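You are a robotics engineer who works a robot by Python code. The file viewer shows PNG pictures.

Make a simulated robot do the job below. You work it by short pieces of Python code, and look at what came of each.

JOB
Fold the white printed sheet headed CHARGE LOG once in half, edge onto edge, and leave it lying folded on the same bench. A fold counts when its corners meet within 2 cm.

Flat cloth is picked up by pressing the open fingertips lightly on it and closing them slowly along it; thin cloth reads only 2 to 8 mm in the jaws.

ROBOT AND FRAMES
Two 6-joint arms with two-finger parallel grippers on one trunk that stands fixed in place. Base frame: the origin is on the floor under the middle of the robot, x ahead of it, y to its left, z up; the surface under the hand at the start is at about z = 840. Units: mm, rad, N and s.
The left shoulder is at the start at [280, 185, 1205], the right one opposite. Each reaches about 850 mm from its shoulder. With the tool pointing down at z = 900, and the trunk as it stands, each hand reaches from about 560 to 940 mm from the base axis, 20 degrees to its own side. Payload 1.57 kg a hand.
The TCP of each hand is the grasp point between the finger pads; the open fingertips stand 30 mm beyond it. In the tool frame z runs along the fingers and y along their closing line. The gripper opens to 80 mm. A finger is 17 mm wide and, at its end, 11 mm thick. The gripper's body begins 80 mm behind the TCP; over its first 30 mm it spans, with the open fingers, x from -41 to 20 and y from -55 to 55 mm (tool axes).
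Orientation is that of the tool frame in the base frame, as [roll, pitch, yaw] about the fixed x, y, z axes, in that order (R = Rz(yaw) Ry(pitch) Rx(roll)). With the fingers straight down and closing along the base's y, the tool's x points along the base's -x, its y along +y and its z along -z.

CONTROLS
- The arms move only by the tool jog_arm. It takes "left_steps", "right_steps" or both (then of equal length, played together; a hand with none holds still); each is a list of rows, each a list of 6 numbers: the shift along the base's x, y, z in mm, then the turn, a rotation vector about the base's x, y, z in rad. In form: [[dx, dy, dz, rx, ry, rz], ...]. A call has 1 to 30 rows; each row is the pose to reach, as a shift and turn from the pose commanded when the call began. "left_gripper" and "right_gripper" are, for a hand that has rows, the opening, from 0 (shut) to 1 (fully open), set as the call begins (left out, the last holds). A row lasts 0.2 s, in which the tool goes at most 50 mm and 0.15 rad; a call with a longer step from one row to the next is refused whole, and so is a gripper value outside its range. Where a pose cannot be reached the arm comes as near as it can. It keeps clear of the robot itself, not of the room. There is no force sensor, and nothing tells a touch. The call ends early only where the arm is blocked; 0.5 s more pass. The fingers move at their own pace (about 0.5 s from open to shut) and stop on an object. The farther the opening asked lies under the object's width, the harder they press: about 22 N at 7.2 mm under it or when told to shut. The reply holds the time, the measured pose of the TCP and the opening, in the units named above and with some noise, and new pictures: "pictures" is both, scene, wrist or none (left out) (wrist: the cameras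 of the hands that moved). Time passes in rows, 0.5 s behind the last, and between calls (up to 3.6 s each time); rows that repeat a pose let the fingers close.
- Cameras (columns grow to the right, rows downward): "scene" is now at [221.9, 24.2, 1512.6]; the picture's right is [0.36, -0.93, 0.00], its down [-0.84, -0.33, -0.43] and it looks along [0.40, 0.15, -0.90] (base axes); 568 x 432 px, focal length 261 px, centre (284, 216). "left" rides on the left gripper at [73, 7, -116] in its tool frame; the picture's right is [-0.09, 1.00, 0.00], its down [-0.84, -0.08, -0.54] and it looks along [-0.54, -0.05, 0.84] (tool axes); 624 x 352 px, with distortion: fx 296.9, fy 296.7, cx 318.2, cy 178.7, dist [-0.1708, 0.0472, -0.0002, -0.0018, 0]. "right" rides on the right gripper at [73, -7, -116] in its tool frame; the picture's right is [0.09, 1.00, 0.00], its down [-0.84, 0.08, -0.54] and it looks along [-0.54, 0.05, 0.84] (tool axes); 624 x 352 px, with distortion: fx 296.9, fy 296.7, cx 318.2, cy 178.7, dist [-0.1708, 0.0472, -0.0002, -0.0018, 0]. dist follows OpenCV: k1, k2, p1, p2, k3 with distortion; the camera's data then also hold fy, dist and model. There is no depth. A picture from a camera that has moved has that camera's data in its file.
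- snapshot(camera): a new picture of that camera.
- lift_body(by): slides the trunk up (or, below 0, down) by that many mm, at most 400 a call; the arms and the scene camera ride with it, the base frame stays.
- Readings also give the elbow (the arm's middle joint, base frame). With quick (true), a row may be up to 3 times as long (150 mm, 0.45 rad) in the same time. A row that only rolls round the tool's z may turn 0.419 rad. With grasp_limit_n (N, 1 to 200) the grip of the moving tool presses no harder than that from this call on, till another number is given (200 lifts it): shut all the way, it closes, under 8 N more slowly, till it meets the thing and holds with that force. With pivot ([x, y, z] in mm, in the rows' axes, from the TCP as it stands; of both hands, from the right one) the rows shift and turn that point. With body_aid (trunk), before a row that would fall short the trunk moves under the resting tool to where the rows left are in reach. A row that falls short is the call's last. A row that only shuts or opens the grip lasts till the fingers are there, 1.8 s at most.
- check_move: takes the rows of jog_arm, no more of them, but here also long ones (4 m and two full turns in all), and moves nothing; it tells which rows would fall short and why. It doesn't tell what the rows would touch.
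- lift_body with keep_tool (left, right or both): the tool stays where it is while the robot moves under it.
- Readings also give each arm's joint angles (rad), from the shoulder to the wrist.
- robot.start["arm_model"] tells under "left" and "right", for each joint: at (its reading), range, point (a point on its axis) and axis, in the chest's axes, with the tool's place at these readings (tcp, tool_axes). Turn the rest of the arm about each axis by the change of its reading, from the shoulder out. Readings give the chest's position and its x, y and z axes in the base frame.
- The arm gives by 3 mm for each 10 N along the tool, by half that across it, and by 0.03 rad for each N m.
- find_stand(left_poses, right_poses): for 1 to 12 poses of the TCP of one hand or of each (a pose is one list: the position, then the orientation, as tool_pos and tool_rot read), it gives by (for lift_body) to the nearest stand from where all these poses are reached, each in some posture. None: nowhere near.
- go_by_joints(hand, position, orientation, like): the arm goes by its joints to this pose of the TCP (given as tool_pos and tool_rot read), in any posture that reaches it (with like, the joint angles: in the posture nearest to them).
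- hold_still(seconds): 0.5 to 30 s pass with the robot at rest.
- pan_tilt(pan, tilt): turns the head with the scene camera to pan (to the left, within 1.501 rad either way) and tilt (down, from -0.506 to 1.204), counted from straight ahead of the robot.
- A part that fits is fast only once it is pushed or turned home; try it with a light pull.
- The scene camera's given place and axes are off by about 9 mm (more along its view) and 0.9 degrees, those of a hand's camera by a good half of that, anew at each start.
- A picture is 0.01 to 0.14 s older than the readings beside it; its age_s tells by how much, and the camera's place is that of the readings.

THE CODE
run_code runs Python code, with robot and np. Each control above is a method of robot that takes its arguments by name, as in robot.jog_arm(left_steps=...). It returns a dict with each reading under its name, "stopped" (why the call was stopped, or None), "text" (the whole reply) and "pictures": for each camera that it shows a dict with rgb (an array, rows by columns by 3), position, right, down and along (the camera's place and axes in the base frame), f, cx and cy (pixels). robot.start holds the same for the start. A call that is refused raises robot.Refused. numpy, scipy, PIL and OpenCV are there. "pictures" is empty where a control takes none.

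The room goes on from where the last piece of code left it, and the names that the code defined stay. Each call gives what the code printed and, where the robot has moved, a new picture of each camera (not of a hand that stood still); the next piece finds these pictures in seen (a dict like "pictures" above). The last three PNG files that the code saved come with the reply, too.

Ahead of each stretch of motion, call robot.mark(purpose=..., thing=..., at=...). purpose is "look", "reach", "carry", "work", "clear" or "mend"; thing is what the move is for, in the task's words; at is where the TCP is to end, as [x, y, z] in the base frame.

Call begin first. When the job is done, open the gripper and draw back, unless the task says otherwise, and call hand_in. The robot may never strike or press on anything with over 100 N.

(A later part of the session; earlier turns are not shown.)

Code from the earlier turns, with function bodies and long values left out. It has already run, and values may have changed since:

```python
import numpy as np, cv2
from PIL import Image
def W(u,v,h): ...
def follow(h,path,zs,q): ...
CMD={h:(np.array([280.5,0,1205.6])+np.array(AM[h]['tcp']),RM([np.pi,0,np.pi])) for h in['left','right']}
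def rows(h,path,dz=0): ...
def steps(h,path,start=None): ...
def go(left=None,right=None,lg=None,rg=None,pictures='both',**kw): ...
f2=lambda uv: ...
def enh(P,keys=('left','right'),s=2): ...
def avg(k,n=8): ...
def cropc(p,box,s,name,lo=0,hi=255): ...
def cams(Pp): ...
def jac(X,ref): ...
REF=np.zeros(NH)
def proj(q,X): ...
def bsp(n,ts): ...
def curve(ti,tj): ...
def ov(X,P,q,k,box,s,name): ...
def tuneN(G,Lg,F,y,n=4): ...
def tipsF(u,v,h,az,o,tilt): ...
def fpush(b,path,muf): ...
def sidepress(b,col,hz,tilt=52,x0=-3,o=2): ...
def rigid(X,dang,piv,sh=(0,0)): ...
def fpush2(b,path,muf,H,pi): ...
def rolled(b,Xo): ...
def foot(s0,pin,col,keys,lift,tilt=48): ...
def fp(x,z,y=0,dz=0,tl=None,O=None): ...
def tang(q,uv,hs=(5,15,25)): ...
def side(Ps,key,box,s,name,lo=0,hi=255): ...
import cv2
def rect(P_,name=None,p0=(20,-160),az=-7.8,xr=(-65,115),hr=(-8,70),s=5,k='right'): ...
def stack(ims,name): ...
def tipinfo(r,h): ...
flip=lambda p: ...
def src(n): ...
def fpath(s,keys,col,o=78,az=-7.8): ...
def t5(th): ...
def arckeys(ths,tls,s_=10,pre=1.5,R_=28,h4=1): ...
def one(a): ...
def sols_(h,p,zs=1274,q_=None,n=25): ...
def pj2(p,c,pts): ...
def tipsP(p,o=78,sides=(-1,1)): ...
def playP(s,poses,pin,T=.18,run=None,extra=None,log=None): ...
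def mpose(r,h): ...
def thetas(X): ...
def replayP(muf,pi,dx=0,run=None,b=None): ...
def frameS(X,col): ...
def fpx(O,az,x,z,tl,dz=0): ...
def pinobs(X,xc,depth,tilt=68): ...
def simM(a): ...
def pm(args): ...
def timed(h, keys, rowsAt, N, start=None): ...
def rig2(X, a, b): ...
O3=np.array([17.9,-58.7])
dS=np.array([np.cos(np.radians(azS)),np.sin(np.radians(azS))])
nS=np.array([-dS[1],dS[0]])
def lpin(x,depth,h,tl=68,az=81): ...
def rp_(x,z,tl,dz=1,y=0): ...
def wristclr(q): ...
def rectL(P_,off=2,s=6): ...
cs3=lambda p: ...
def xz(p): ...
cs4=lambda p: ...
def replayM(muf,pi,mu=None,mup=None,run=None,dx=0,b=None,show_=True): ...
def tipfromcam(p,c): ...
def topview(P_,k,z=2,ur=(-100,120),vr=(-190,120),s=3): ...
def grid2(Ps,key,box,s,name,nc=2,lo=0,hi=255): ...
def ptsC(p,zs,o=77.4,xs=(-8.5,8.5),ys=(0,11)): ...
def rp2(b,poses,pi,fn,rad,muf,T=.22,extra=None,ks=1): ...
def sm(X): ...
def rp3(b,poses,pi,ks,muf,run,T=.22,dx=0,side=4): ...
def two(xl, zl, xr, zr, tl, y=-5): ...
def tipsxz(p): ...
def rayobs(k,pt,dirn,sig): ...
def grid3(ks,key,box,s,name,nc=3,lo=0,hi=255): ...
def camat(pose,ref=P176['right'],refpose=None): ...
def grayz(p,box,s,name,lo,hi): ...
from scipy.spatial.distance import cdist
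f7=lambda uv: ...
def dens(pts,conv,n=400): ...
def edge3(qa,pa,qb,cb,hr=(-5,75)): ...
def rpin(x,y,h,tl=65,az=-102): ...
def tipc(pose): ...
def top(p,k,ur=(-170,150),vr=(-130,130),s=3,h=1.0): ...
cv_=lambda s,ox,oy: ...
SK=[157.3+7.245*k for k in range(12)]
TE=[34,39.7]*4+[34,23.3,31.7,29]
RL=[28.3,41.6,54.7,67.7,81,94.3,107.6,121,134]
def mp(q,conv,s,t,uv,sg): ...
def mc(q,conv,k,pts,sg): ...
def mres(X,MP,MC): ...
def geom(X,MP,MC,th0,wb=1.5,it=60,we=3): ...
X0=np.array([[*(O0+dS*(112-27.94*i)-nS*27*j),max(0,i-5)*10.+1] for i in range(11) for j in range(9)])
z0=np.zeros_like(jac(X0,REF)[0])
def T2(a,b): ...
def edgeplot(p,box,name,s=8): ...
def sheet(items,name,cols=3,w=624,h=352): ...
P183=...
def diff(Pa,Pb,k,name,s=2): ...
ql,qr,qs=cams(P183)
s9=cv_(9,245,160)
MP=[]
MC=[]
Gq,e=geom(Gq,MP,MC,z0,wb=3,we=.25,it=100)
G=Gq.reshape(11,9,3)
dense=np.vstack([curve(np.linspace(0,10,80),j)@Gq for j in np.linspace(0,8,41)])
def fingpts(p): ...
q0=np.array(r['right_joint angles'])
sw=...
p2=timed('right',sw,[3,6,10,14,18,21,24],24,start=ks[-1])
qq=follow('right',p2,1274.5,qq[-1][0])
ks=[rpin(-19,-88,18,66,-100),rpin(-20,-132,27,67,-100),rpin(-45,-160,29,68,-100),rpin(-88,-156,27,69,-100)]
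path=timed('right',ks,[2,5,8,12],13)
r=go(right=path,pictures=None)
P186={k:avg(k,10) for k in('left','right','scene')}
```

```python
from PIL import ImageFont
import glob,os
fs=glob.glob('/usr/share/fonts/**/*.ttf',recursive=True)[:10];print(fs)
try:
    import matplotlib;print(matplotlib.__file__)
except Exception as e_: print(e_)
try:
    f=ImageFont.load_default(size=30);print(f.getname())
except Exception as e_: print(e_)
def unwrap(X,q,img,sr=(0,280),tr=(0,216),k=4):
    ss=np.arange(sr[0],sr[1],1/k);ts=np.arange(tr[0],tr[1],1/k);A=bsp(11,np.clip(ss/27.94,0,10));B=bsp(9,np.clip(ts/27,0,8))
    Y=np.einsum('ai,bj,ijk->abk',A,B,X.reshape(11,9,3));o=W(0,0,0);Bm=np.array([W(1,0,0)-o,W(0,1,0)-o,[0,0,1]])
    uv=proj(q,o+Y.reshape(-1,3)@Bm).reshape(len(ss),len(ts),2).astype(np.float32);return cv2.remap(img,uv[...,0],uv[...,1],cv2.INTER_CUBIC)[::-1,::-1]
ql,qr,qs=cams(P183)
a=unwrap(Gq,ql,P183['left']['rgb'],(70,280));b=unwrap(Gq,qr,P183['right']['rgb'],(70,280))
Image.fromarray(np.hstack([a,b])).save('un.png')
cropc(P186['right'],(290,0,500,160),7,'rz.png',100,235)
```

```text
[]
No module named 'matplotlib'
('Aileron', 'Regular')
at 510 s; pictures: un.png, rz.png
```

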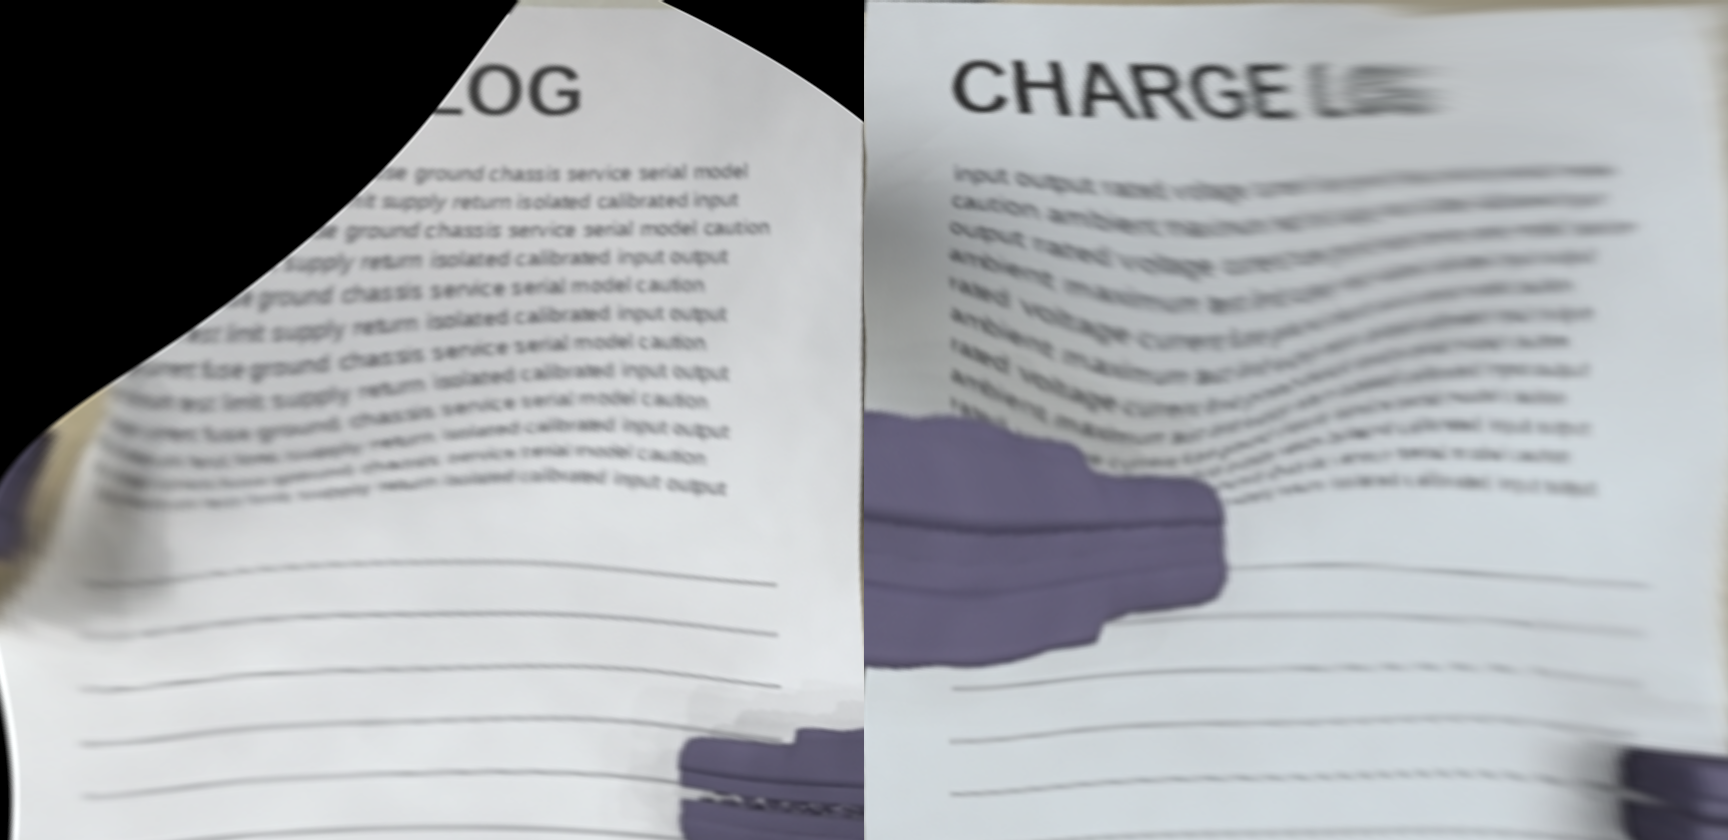

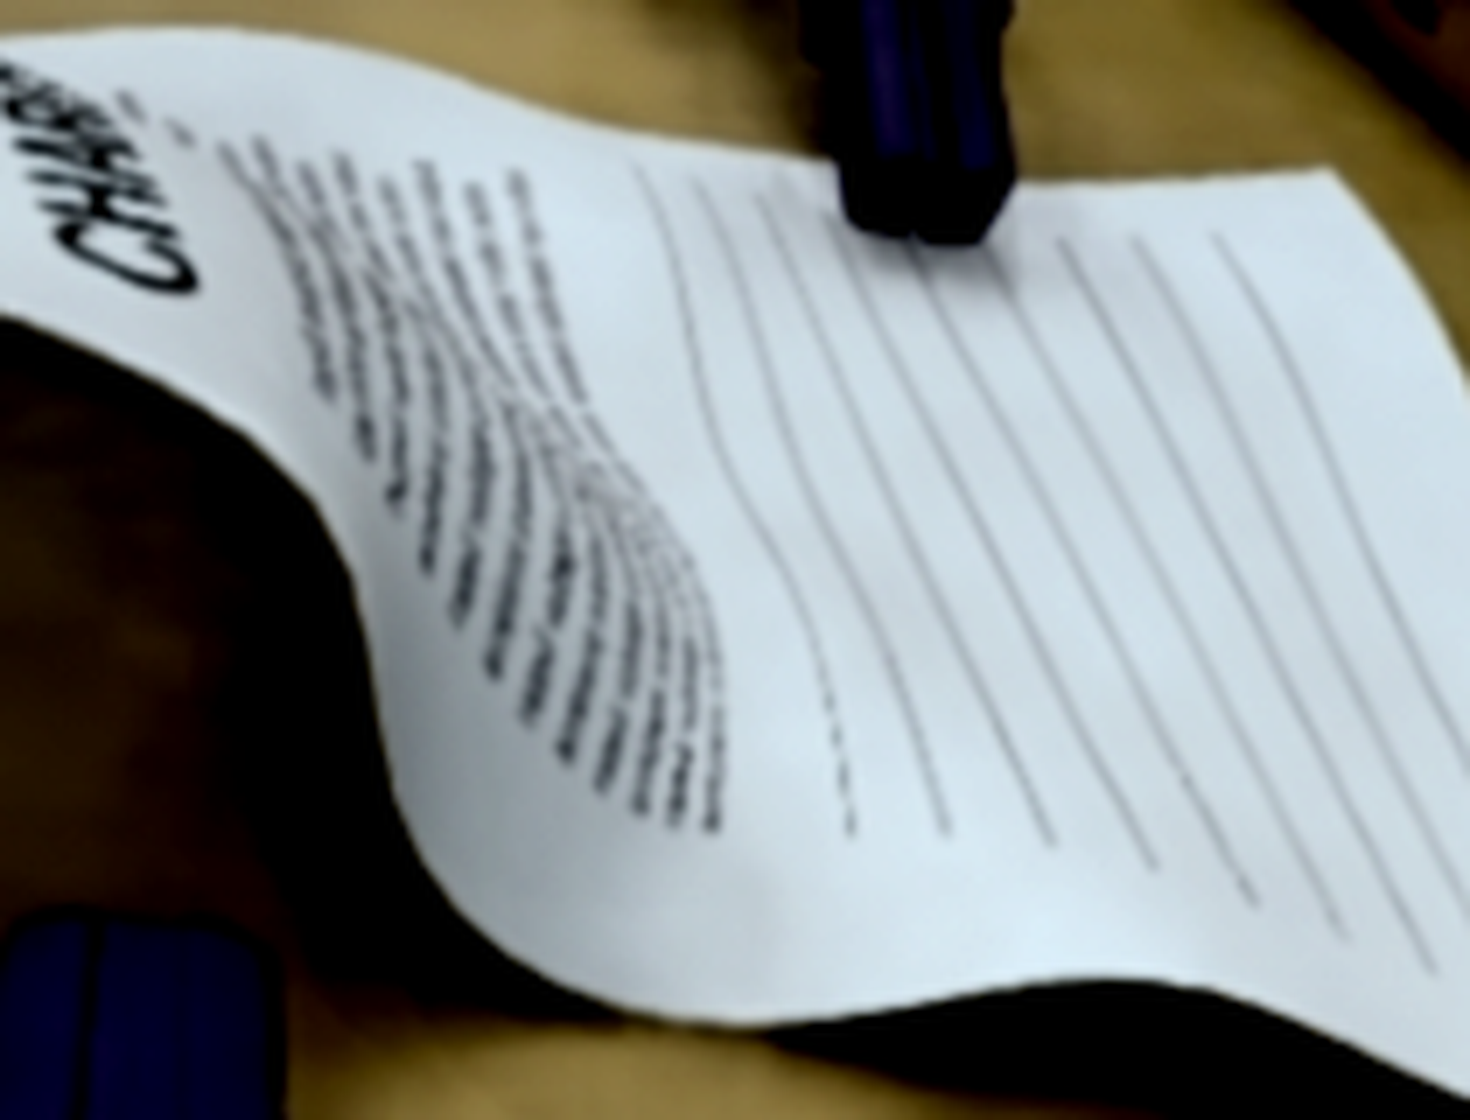

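```python
it=[]
for n in range(20,100):
    p=globals().get('P%d'%n)
    if not isinstance(p,dict): continue
    ks_=[k for k in('right','left') if k in p and isinstance(p[k],dict)]
    if ks_: it.append((f'P{n} {ks_[0]}',p[ks_[0]]['rgb']))
print(len(it))
sheet(it[::2][:20],'h1.png',cols=4,w=468,h=264);sheet(it[::2][20:40],'h2.png',cols=4,w=468,h=264)
```

```text
74
at 510 s; pictures: h1.png, h2.png
```

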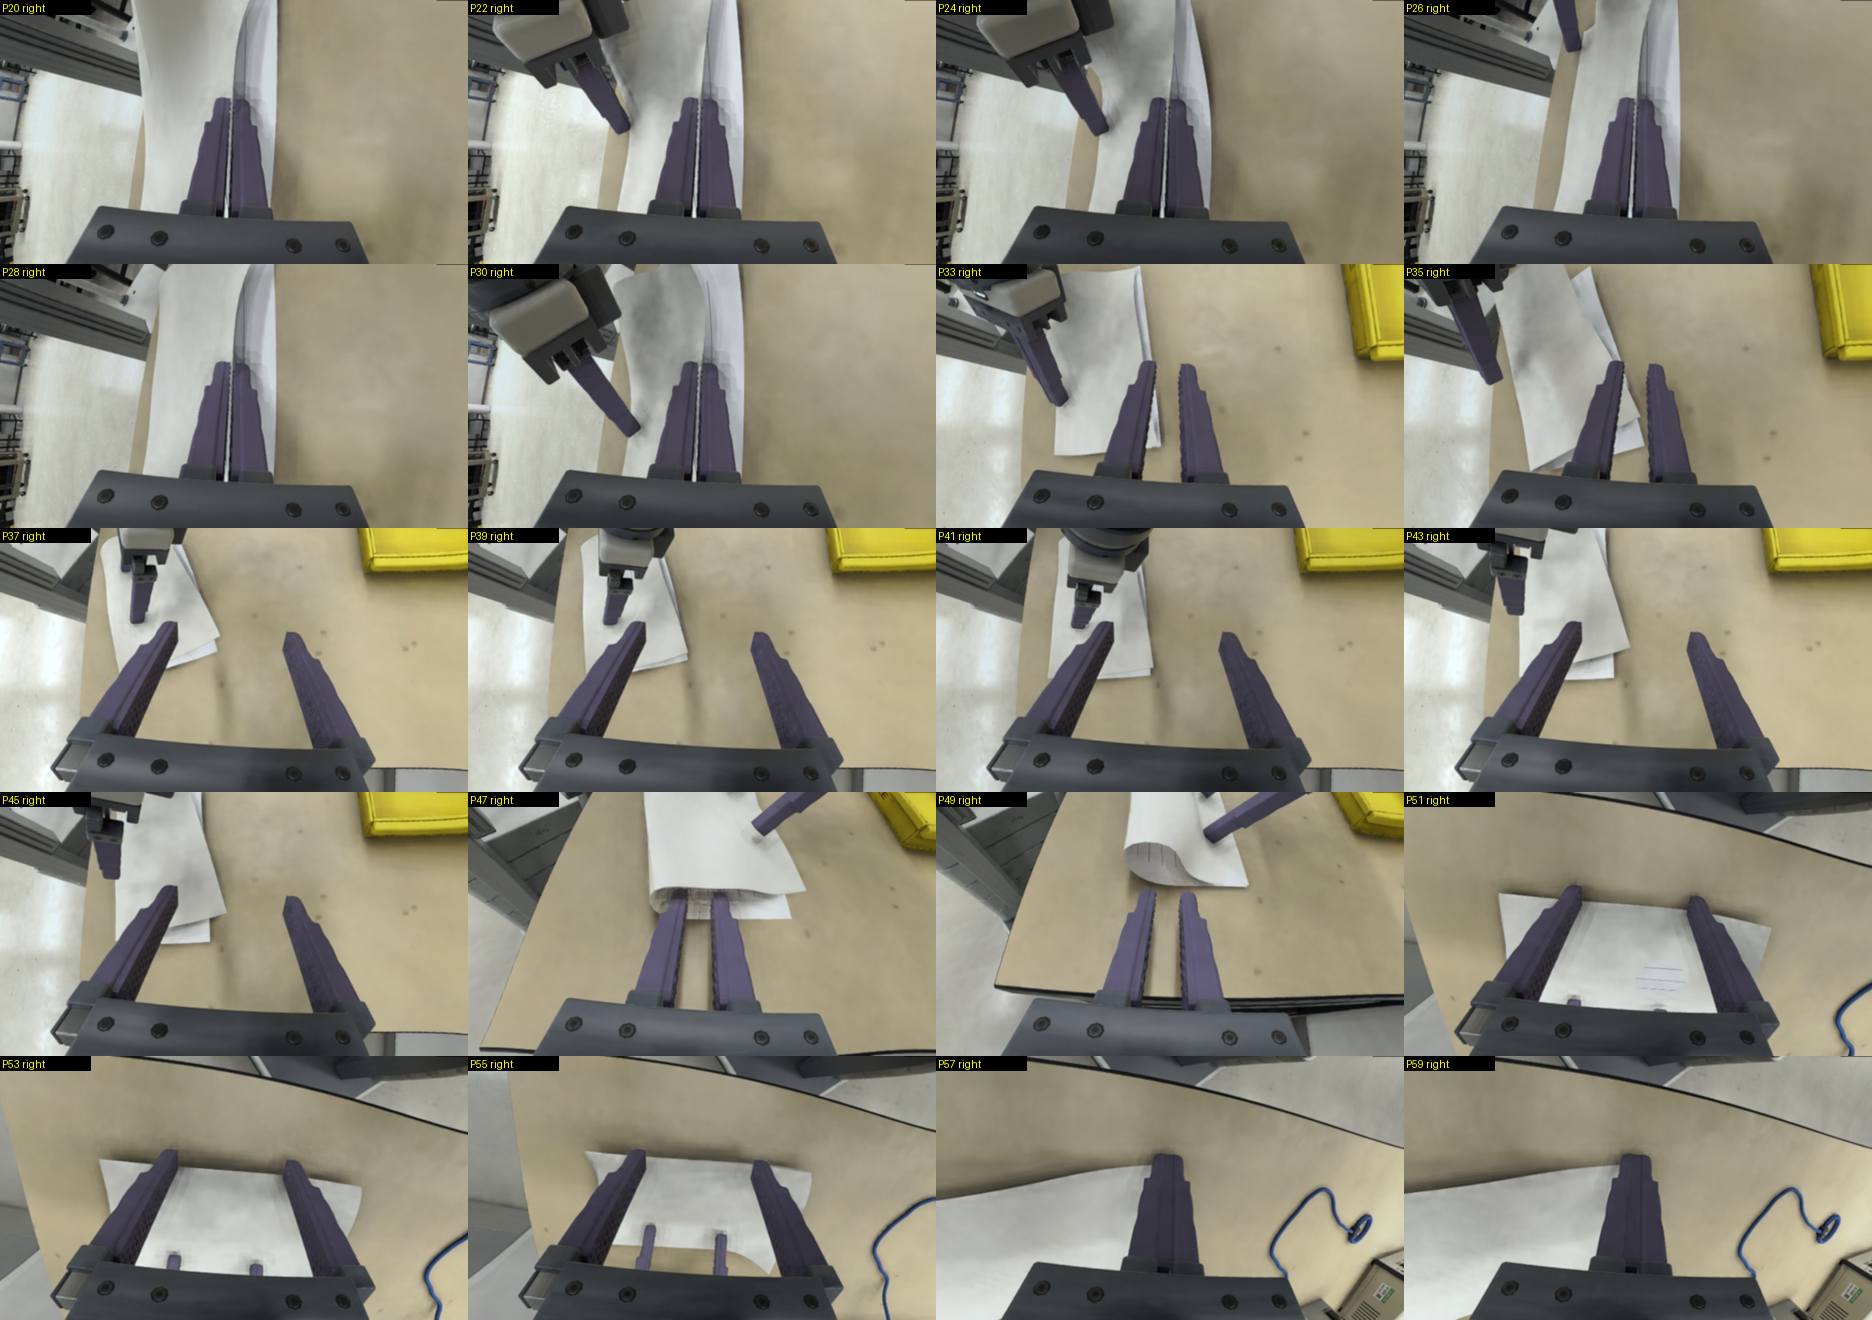

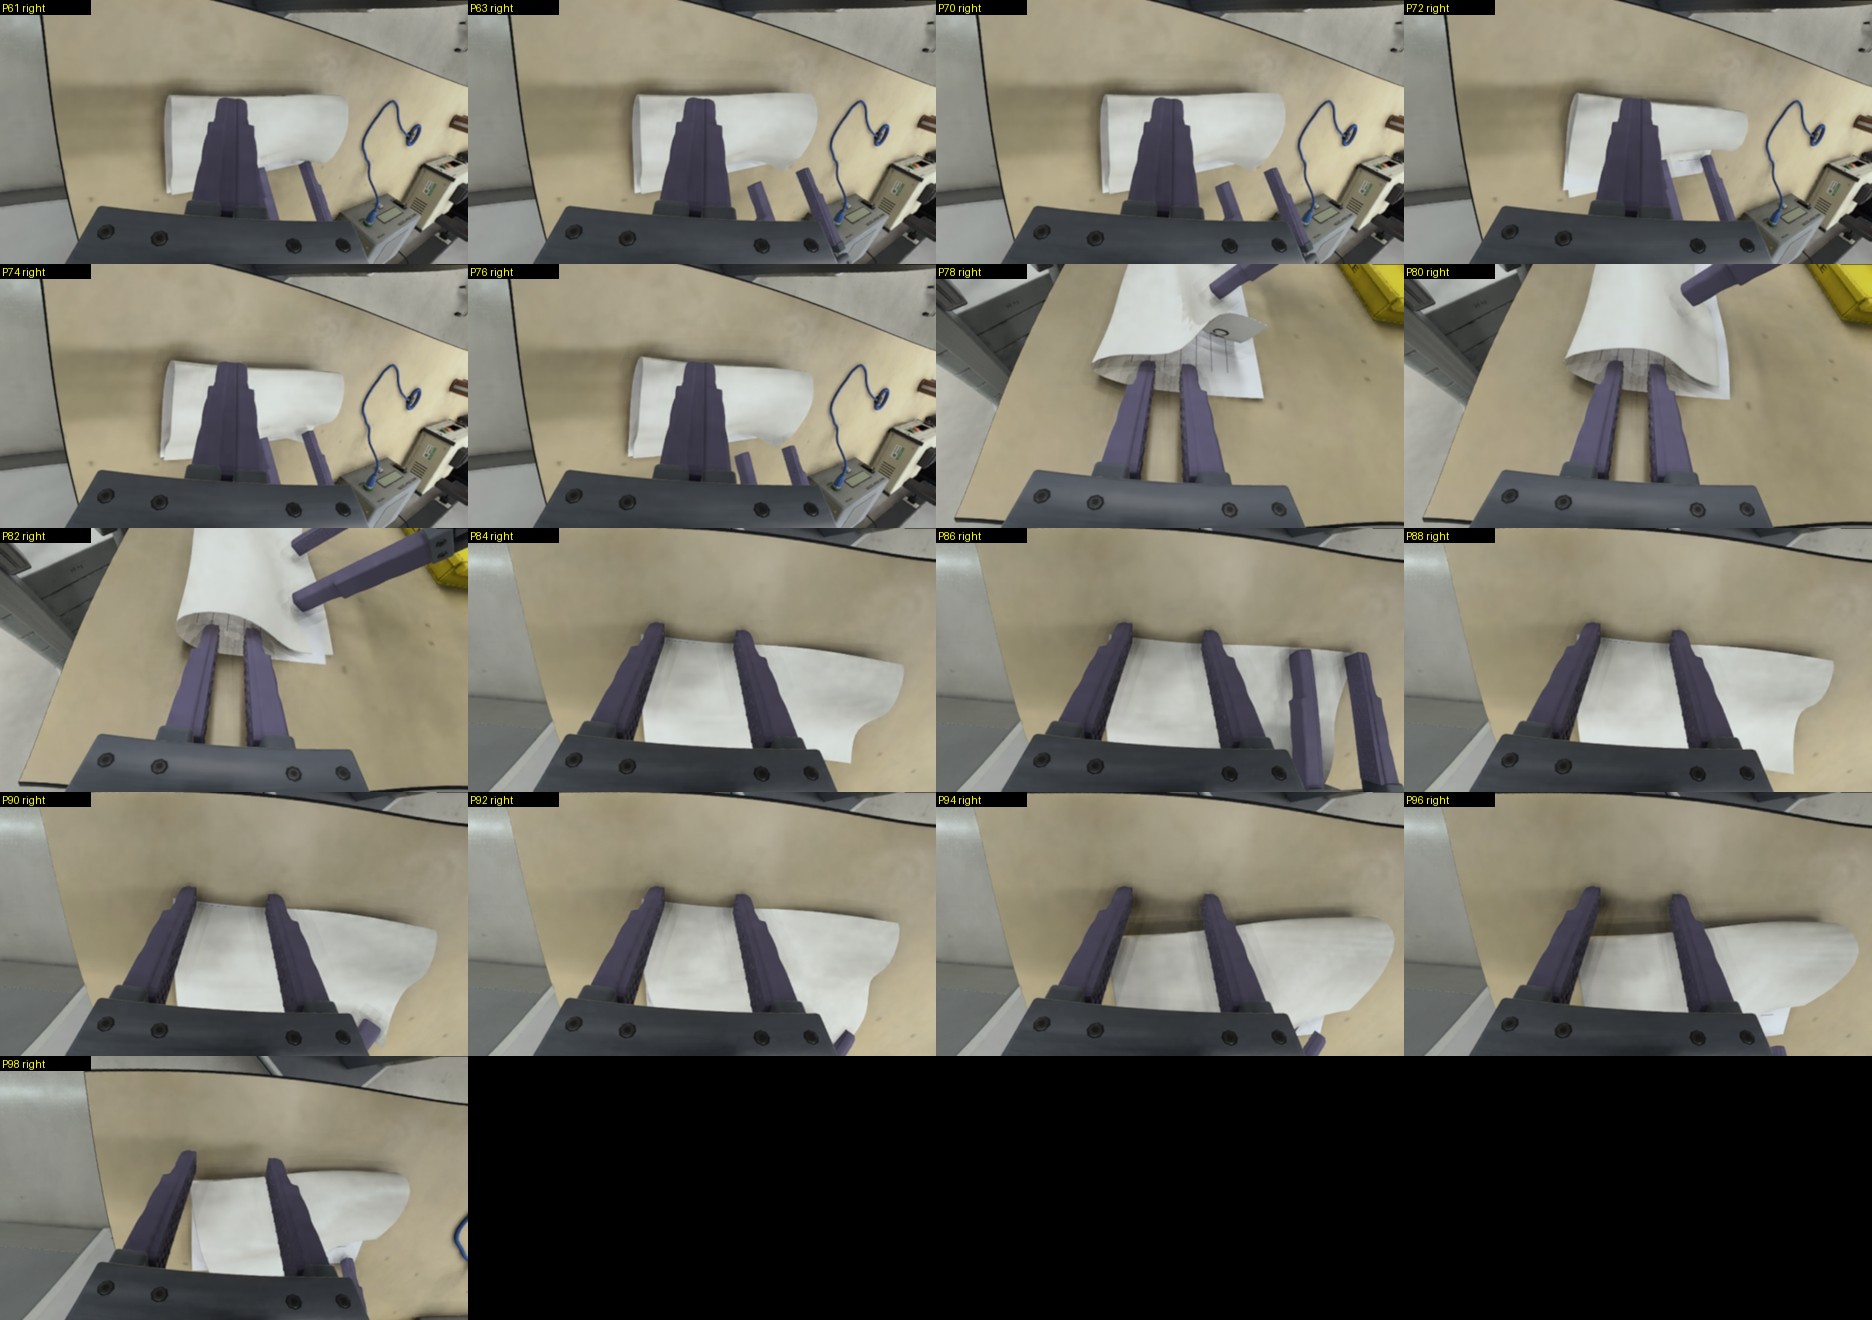

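```python
ql,qr,qs=cams(P186);print('C',T2((qr,f2((556,80))),(qs,s9((965,513)))))
ks=[rpin(-99,-112,23,70,-100),rpin(-100,-52,20,70,-100),rpin(-90,-50,42,72,-100),rpin(-68,-50,63,74,-100)]
path=timed('right',ks,[4,9,12,16],17)
print(steps('right',path),[round(fingpts(T)[:,2].min()) for T in path])
robot.mark(purpose='work',thing='near half of the CHARGE LOG sheet',at=[float(x) for x in ks[-1][0]])
r=go(right=path,pictures=None)
P187={k:avg(k,10) for k in('left','right','scene')}
enh(P187);cropc(P187['scene'],(245,160,375,260),9,'scene.png')
```

```text
C ([-107.2, -136.3, 75.3], 1.1)
(np.float64(14.89170292197863), 0.014575403088699732) [17, 16, 15, 15, 14, 13, 12, 12, 12, 16, 25, 33, 39, 45, 50, 54, 54]
t 513.5 stopped None chest [279.7, -0.2, 1273.7]
left tip [ 60.94 -14.61   8.67] err [ 1.34 -0.41  2.66] rot err mrad [-10.61   4.49  -1.71] open 1.0 q [0.791, 1.602, 0.0, 1.874, 1.513, 1.154, -0.356]
right tip [-57.07 -98.36  63.49] err [ 0.51 -2.18  0.53] rot err mrad [-2.34 -4.53 -4.7 ] open 0.0 q [-0.035, 1.529, 0.0, 1.407, 0.991, 1.4, 0.175]
at 514 s; pictures: scene, right, left.png, right.png, scene.png
```

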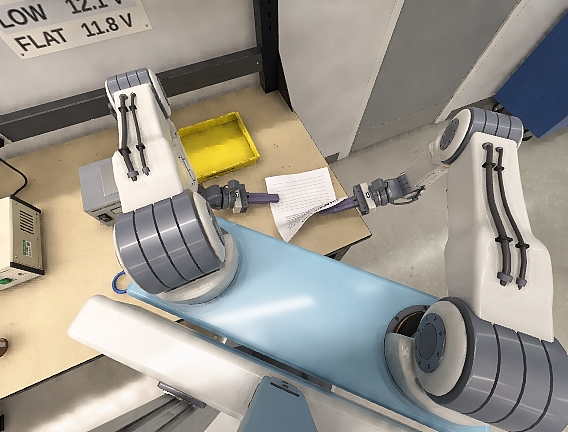

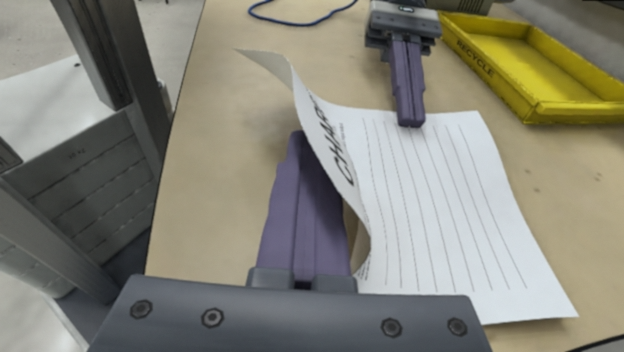

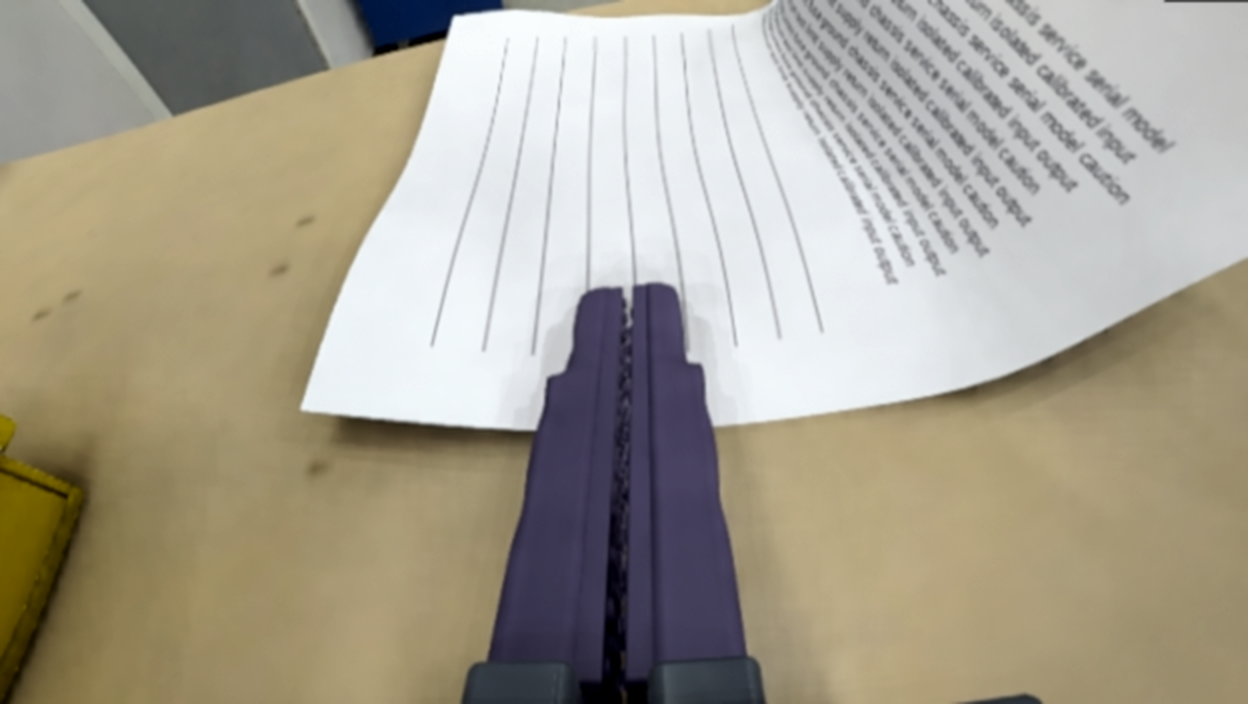

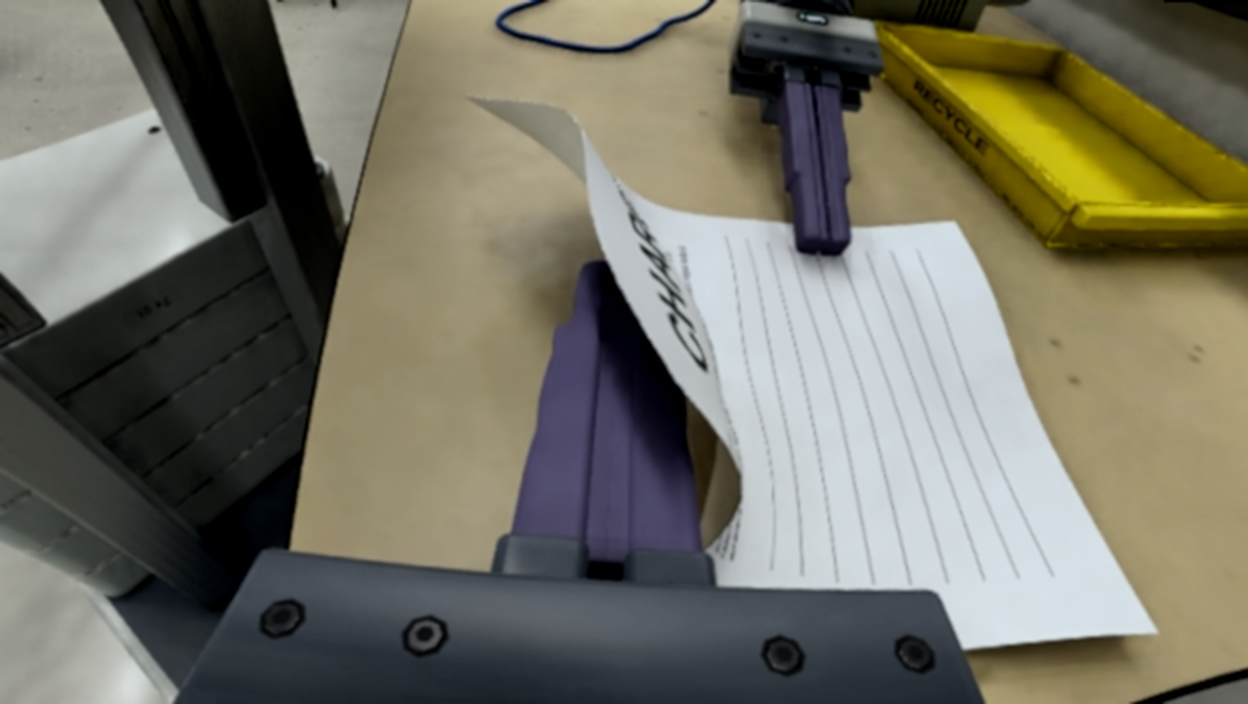

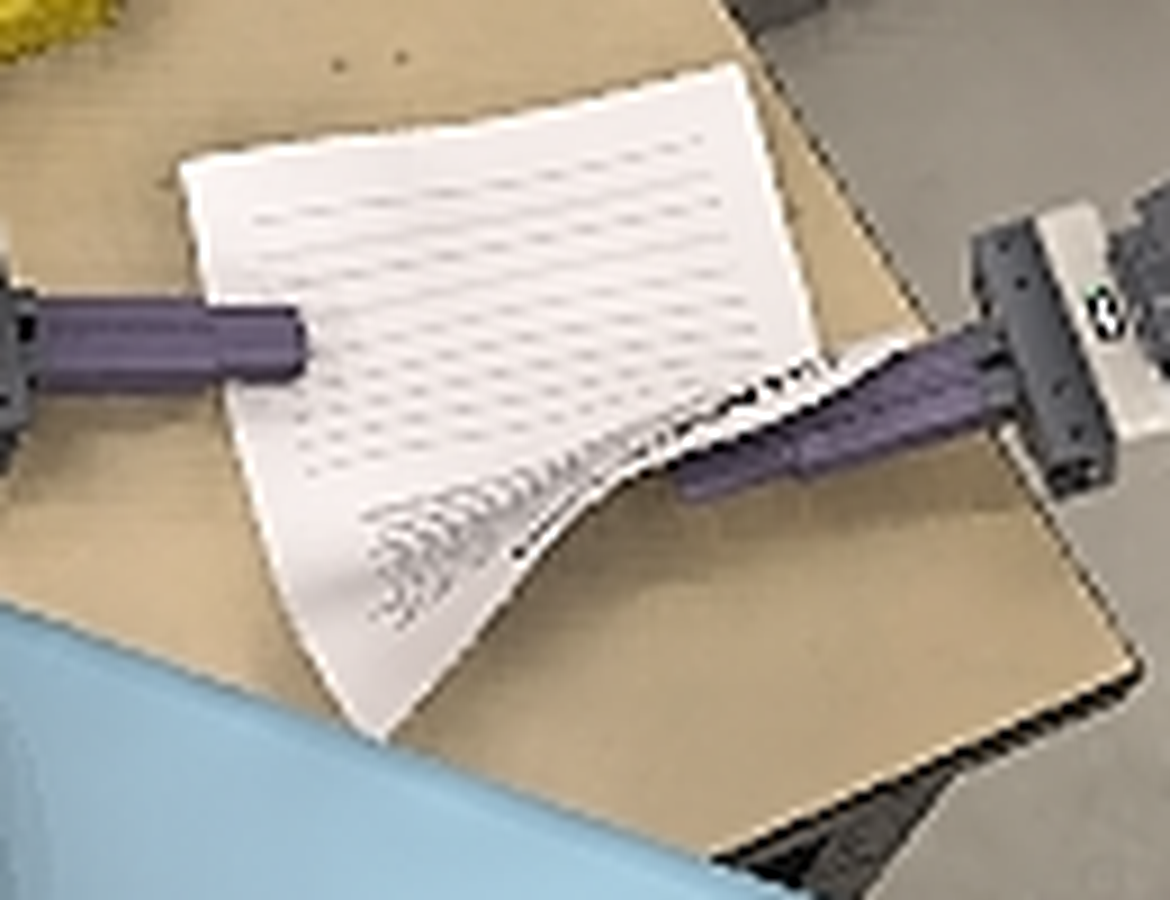

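```python
ks=[rpin(-40,-49,73,73,-108),rpin(-5,-48,73,72,-111)]
path=timed('right',ks,[5,10],11)
print(steps('right',path))
robot.mark(purpose='work',thing='near half of the CHARGE LOG sheet',at=[float(x) for x in ks[-1][0]])
r=go(right=path,pictures=None)
P188={k:avg(k,10) for k in('left','right','scene')}
enh(P188);cropc(P188['scene'],(245,160,375,260),9,'scene.png')
```

```text
(np.float64(7.519987063973033), 0.03571273174395229)
t 516.2 stopped None chest [279.7, -0.2, 1273.7]
left tip [ 60.94 -14.61   8.67] err [ 1.34 -0.41  2.66] rot err mrad [-10.61   4.49  -1.71] open 1.0 q [0.791, 1.602, 0.0, 1.874, 1.513, 1.154, -0.356]
right tip [   5.35 -105.5    73.5 ] err [-0.36 -0.13  0.43] rot err mrad [ 2.14 -1.01  1.63] open 0.0 q [-0.077, 1.487, 0.0, 1.408, 1.197, 1.34, 0.239]
at 516 s; pictures: scene, right, left.png, right.png, scene.png
```

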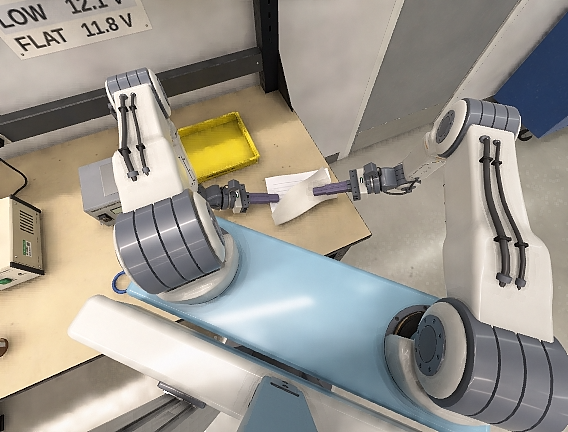

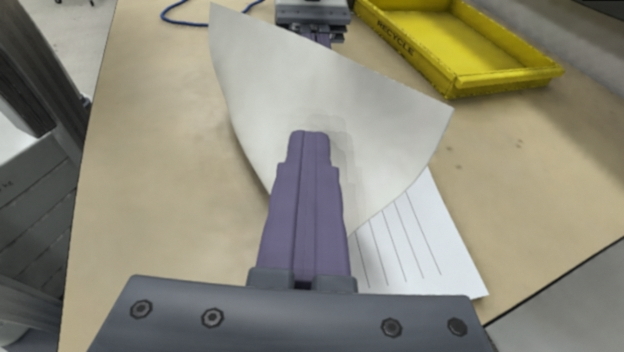

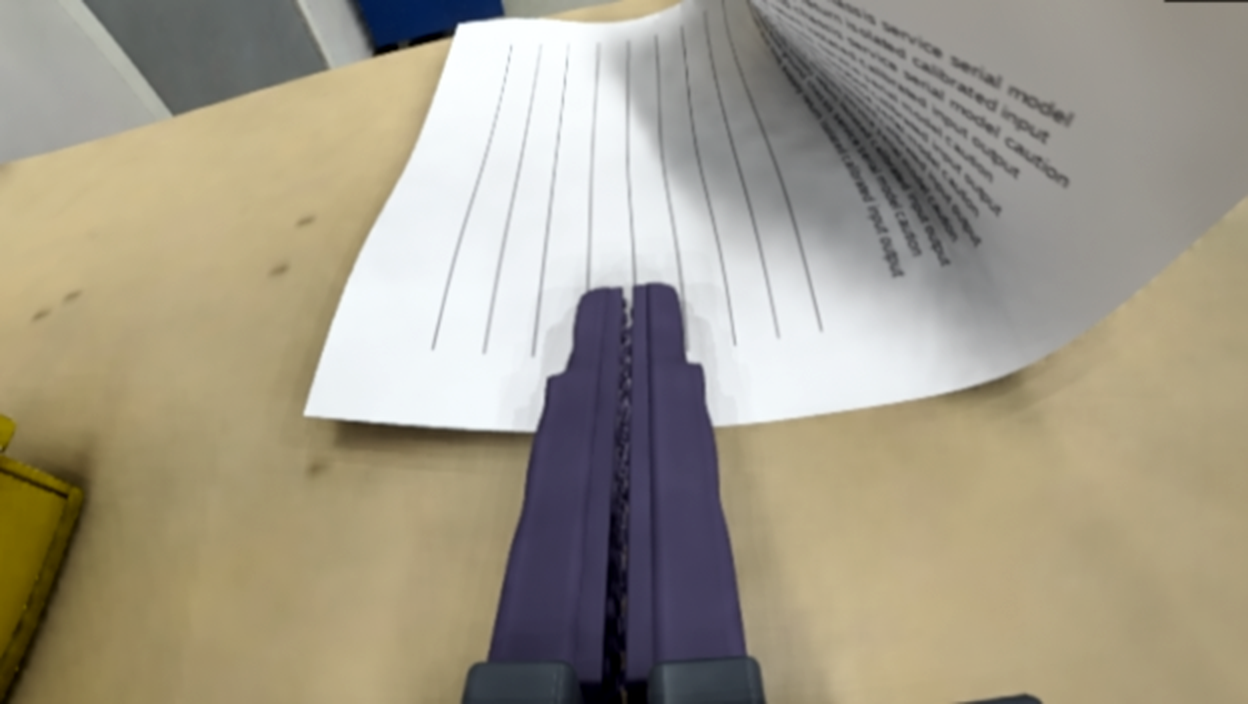

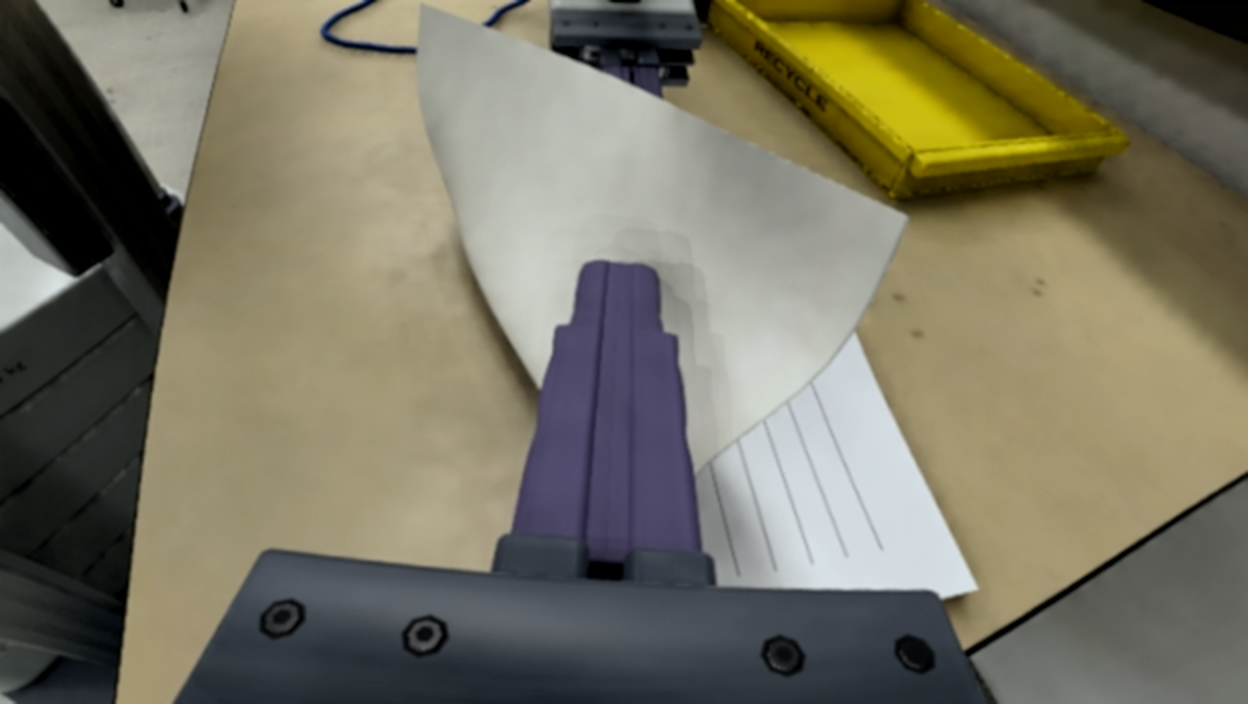

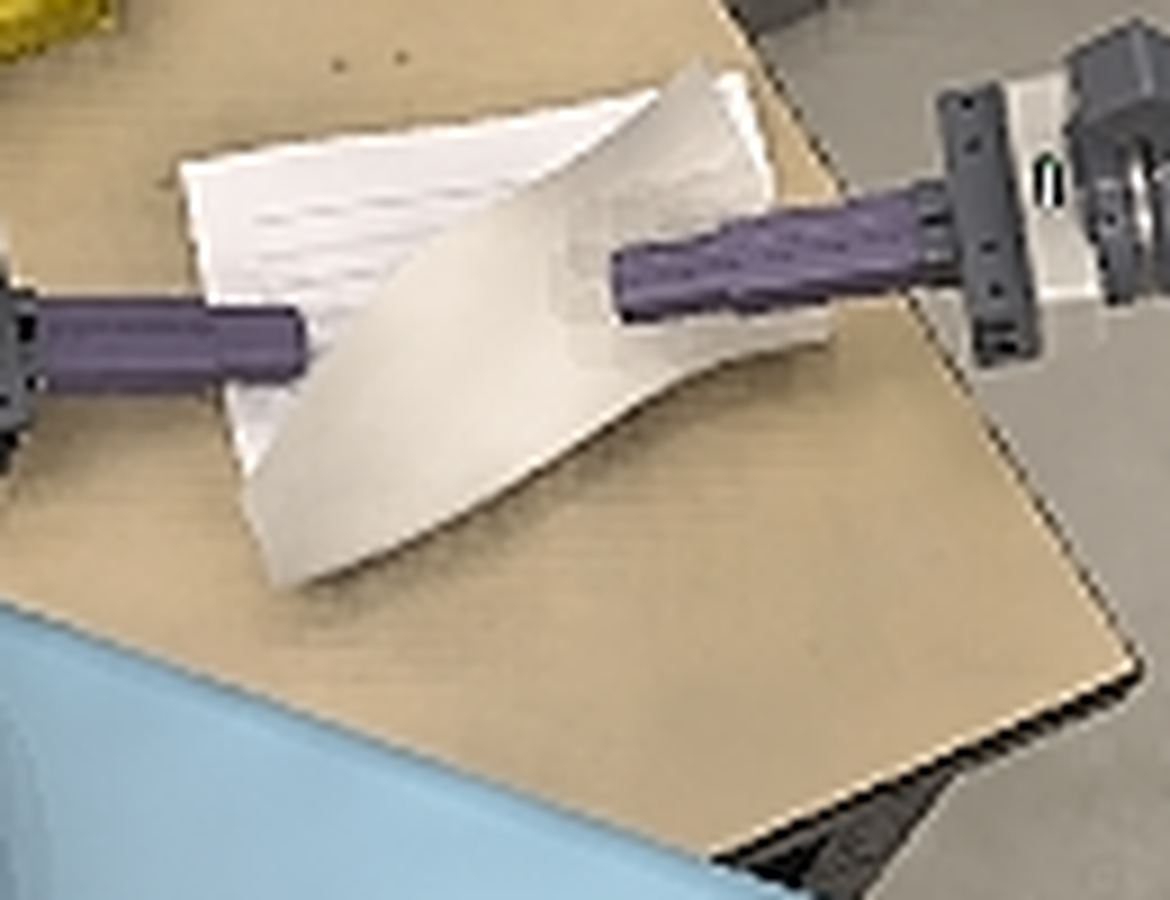

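```python
ql,qr,qs=cams(P188)
print('C',T2((qr,f2((908,216))),(qs,s9((703,55)))));print('D',T2((qr,f2((421,4))),(qs,s9((243,485)))))
MP=[];MC=[]
for k,uv in enumerate([(899,276),(917,256),(945,265),(954,240),(977,245),(975,216),(996,212),(990,185),(1015,176),(1066,184),(1046,138),(1068,123)]): mp(ql,f2,SK[k],TE[k],uv,.8 if k not in(5,7) else 3)
for i,a in[(0,(433,349)),(1,(485,353)),(2,(534,355)),(6,(735,345)),(7,(778,337)),(8,(821,330))]: mp(ql,f2,RL[i],21.5,a,.6)
for i,a in enumerate([(511,45),(541,45),(569,45),(598,44),(628,41),(656,36),(683,27),(706,13)]): mp(ql,f2,RL[i],194.5,a,1)
for i,a in enumerate([(882,549),(846,556),(812,563),(775,570),(738,575)]): mp(qr,f2,RL[i],194.5,a,.7)
mp(qr,f2,279.4,216,(908,216),.7);mp(qr,f2,279.4,0,(421,4),1);mp(qs,s9,279.4,216,(703,55),1.5);mp(qs,s9,279.4,0,(243,485),3);mp(qr,f2,0,216,(978,590),.7);mp(ql,f2,0,216,(458,24),1);mp(ql,f2,0,0,(304,415),.6);mp(qs,s9,0,0,(180,165),1.5)
mc(qr,f2,'n',[(500,33),(600,69),(700,117),(800,166)],.7);mc(qr,f2,'r',[(885,280),(855,333),(810,385),(750,430),(700,470)],.7);mc(qr,f2,'l',[(417,50),(424,110),(440,170)],1.2)
mc(ql,f2,'l',[(500,430),(800,415),(900,402),(1000,376),(1070,341),(1150,280),(1246,200)],.7);mc(ql,f2,'r',[(520,18),(600,22),(650,17),(680,3)],1.2)
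mc(qs,s9,'n',[(640,110),(560,165),(470,215),(400,270),(320,355),(270,430)],1.5)
X1=Gq.copy().reshape(11,9,3);ax=W(*nS,0)-W(0,0,0)
for i in range(6,11):
    for j in range(9):
        a=np.radians(60+8*j);p=xz(X1[i,j]);d=np.array([p[0]+30,p[2]-3]);d=np.array([d[0]*np.cos(a)+d[1]*np.sin(a),-d[0]*np.sin(a)+d[1]*np.cos(a)]);X1[i,j]=[*(O3+dS*(d[0]-30)+nS*p[1]),d[1]+3]
X1=X1.reshape(99,3);th1=jac(Gq,REF)[0]*0
Gr_,e=geom(X1,MP,[],th1,wb=4,we=.3);Gr_,e=geom(Gr_,MP,MC,th1,wb=2.5,we=.35,it=100);print(e)
for j in(0,2,4,6,8): print(j,[xz(p).round().astype(int).tolist() for p in curve(np.arange(3,10.1,1),j)@Gr_])
def near(X,pose):
    F=fingpts(pose)[:540];ss,ts=np.meshgrid(np.linspace(5,10,51),np.linspace(0,8,81));Y=curve(ss.ravel(),ts.ravel())@X;d=cdist(Y,F);i,j=np.unravel_index(d.argmin(),d.shape);return round(ss.ravel()[i]*27.94),round(ts.ravel()[i]*27),round(d.min(),1),xz(Y[i]).tolist()
print(near(Gr_,CMD['right']))
ov(Gr_,P188,qr,'right',(150,0,520,320),3,'o2.png');ov(Gr_,P188,qs,'scene',(245,160,375,260),7,'o3.png')
```

```text
C ([45.9, -85.5, 125.0], 0.5)
D ([-64.7, 86.0, 103.3], 1.7)
0.4973332214039805
0 [[30, 80, 0], [3, 80, 0], [-23, 79, 0], [-49, 78, 4], [-66, 80, 22], [-71, 82, 49], [-71, 85, 76], [-66, 88, 102]]
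2 [[30, 25, 0], [2, 23, 0], [-25, 22, 1], [-49, 23, 10], [-54, 28, 30], [-46, 35, 55], [-36, 44, 77], [-22, 56, 97]]
4 [[30, -29, 0], [2, -30, 0], [-25, -32, 5], [-43, -30, 22], [-42, -23, 46], [-28, -13, 68], [-10, -2, 87], [9, 10, 104]]
6 [[29, -82, 0], [2, -84, 3], [-22, -84, 15], [-34, -81, 38], [-28, -73, 62], [-12, -62, 81], [8, -52, 98], [26, -40, 114]]
8 [[30, -136, 2], [5, -137, 8], [-13, -136, 27], [-19, -131, 52], [-10, -122, 75], [10, -112, 91], [32, -102, 107], [46, -86, 125]]
(235, 186, np.float64(0.4), [6.0, -80.9, 92.7])
at 516 s; pictures: o2.png, o3.png
```

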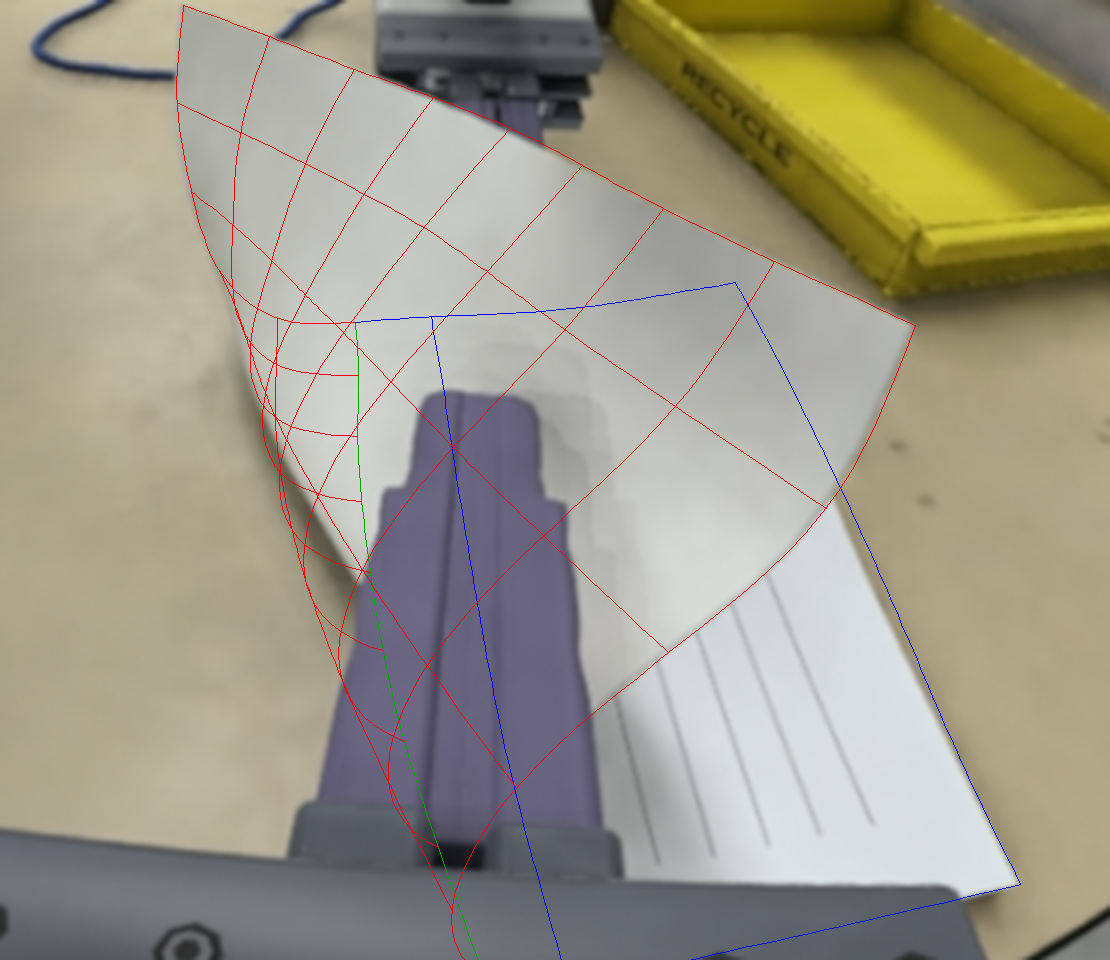

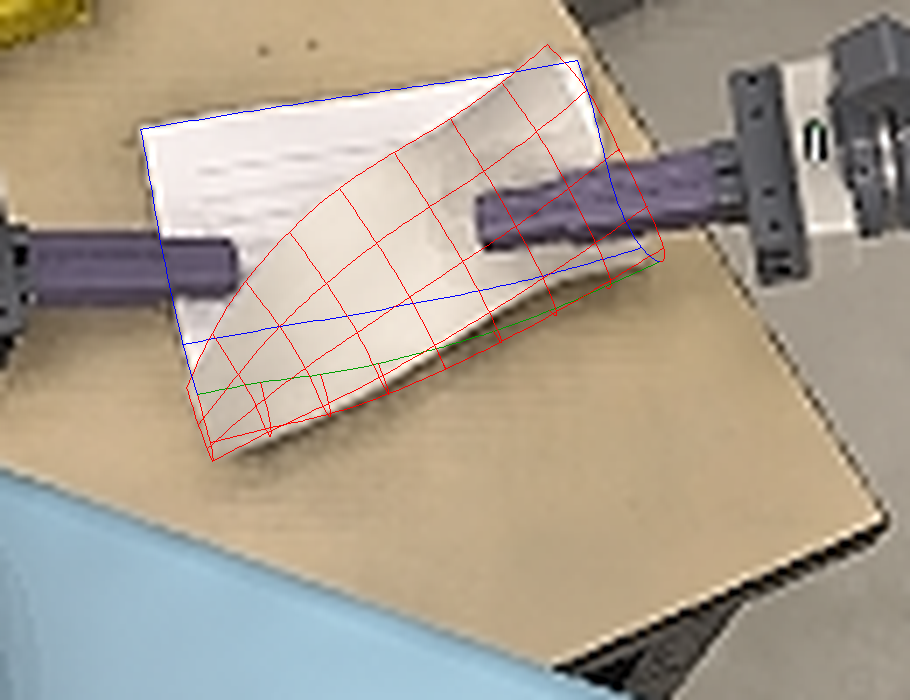

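```python
ks=[rpin(-26,-34,70,67,-124),rpin(-48,-4,65,62,-135)]
path=timed('right',ks,[4,9],10)
print(steps('right',path))
q0=np.array(r['right_joint angles']);qq=follow('right',path,1274.5,q0);print(np.round([q for q,e in qq[::3]],2),max(e for q,e in qq))
robot.mark(purpose='work',thing='near half of the CHARGE LOG sheet',at=[float(x) for x in ks[-1][0]])
r=go(right=path,pictures=None)
if r:
    P189={k:avg(k,10) for k in('left','right','scene')}
    enh(P189);cropc(P189['scene'],(245,160,375,260),9,'scene.png')
```

```text
(np.float64(8.978399403094715), 0.06752838357094902)
[[-0.07  1.45  0.    1.52  1.27  1.28  0.17]
 [-0.08  1.38  0.    1.79  1.5   1.17 -0.03]
 [-0.12  1.35  0.    1.98  1.74  1.14 -0.21]
 [-0.17  1.34  0.    2.08  1.91  1.16 -0.3 ]] 4.421897561411323e-12
t 518.6 stopped None chest [279.7, -0.2, 1273.7]
left tip [ 60.86 -14.54   8.67] err [ 1.27 -0.34  2.66] rot err mrad [-10.61   4.49  -1.71] open 1.0 q [0.791, 1.602, 0.0, 1.874, 1.513, 1.154, -0.356]
right tip [-28.24 -56.78  64.81] err [-1.52 -0.67 -0.18] rot err mrad [-3.25 -3.12 -5.4 ] open 0.0 q [-0.166, 1.342, 0.0, 2.087, 1.909, 1.159, -0.312]
at 519 s; pictures: scene, right, left.png, right.png, scene.png
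```

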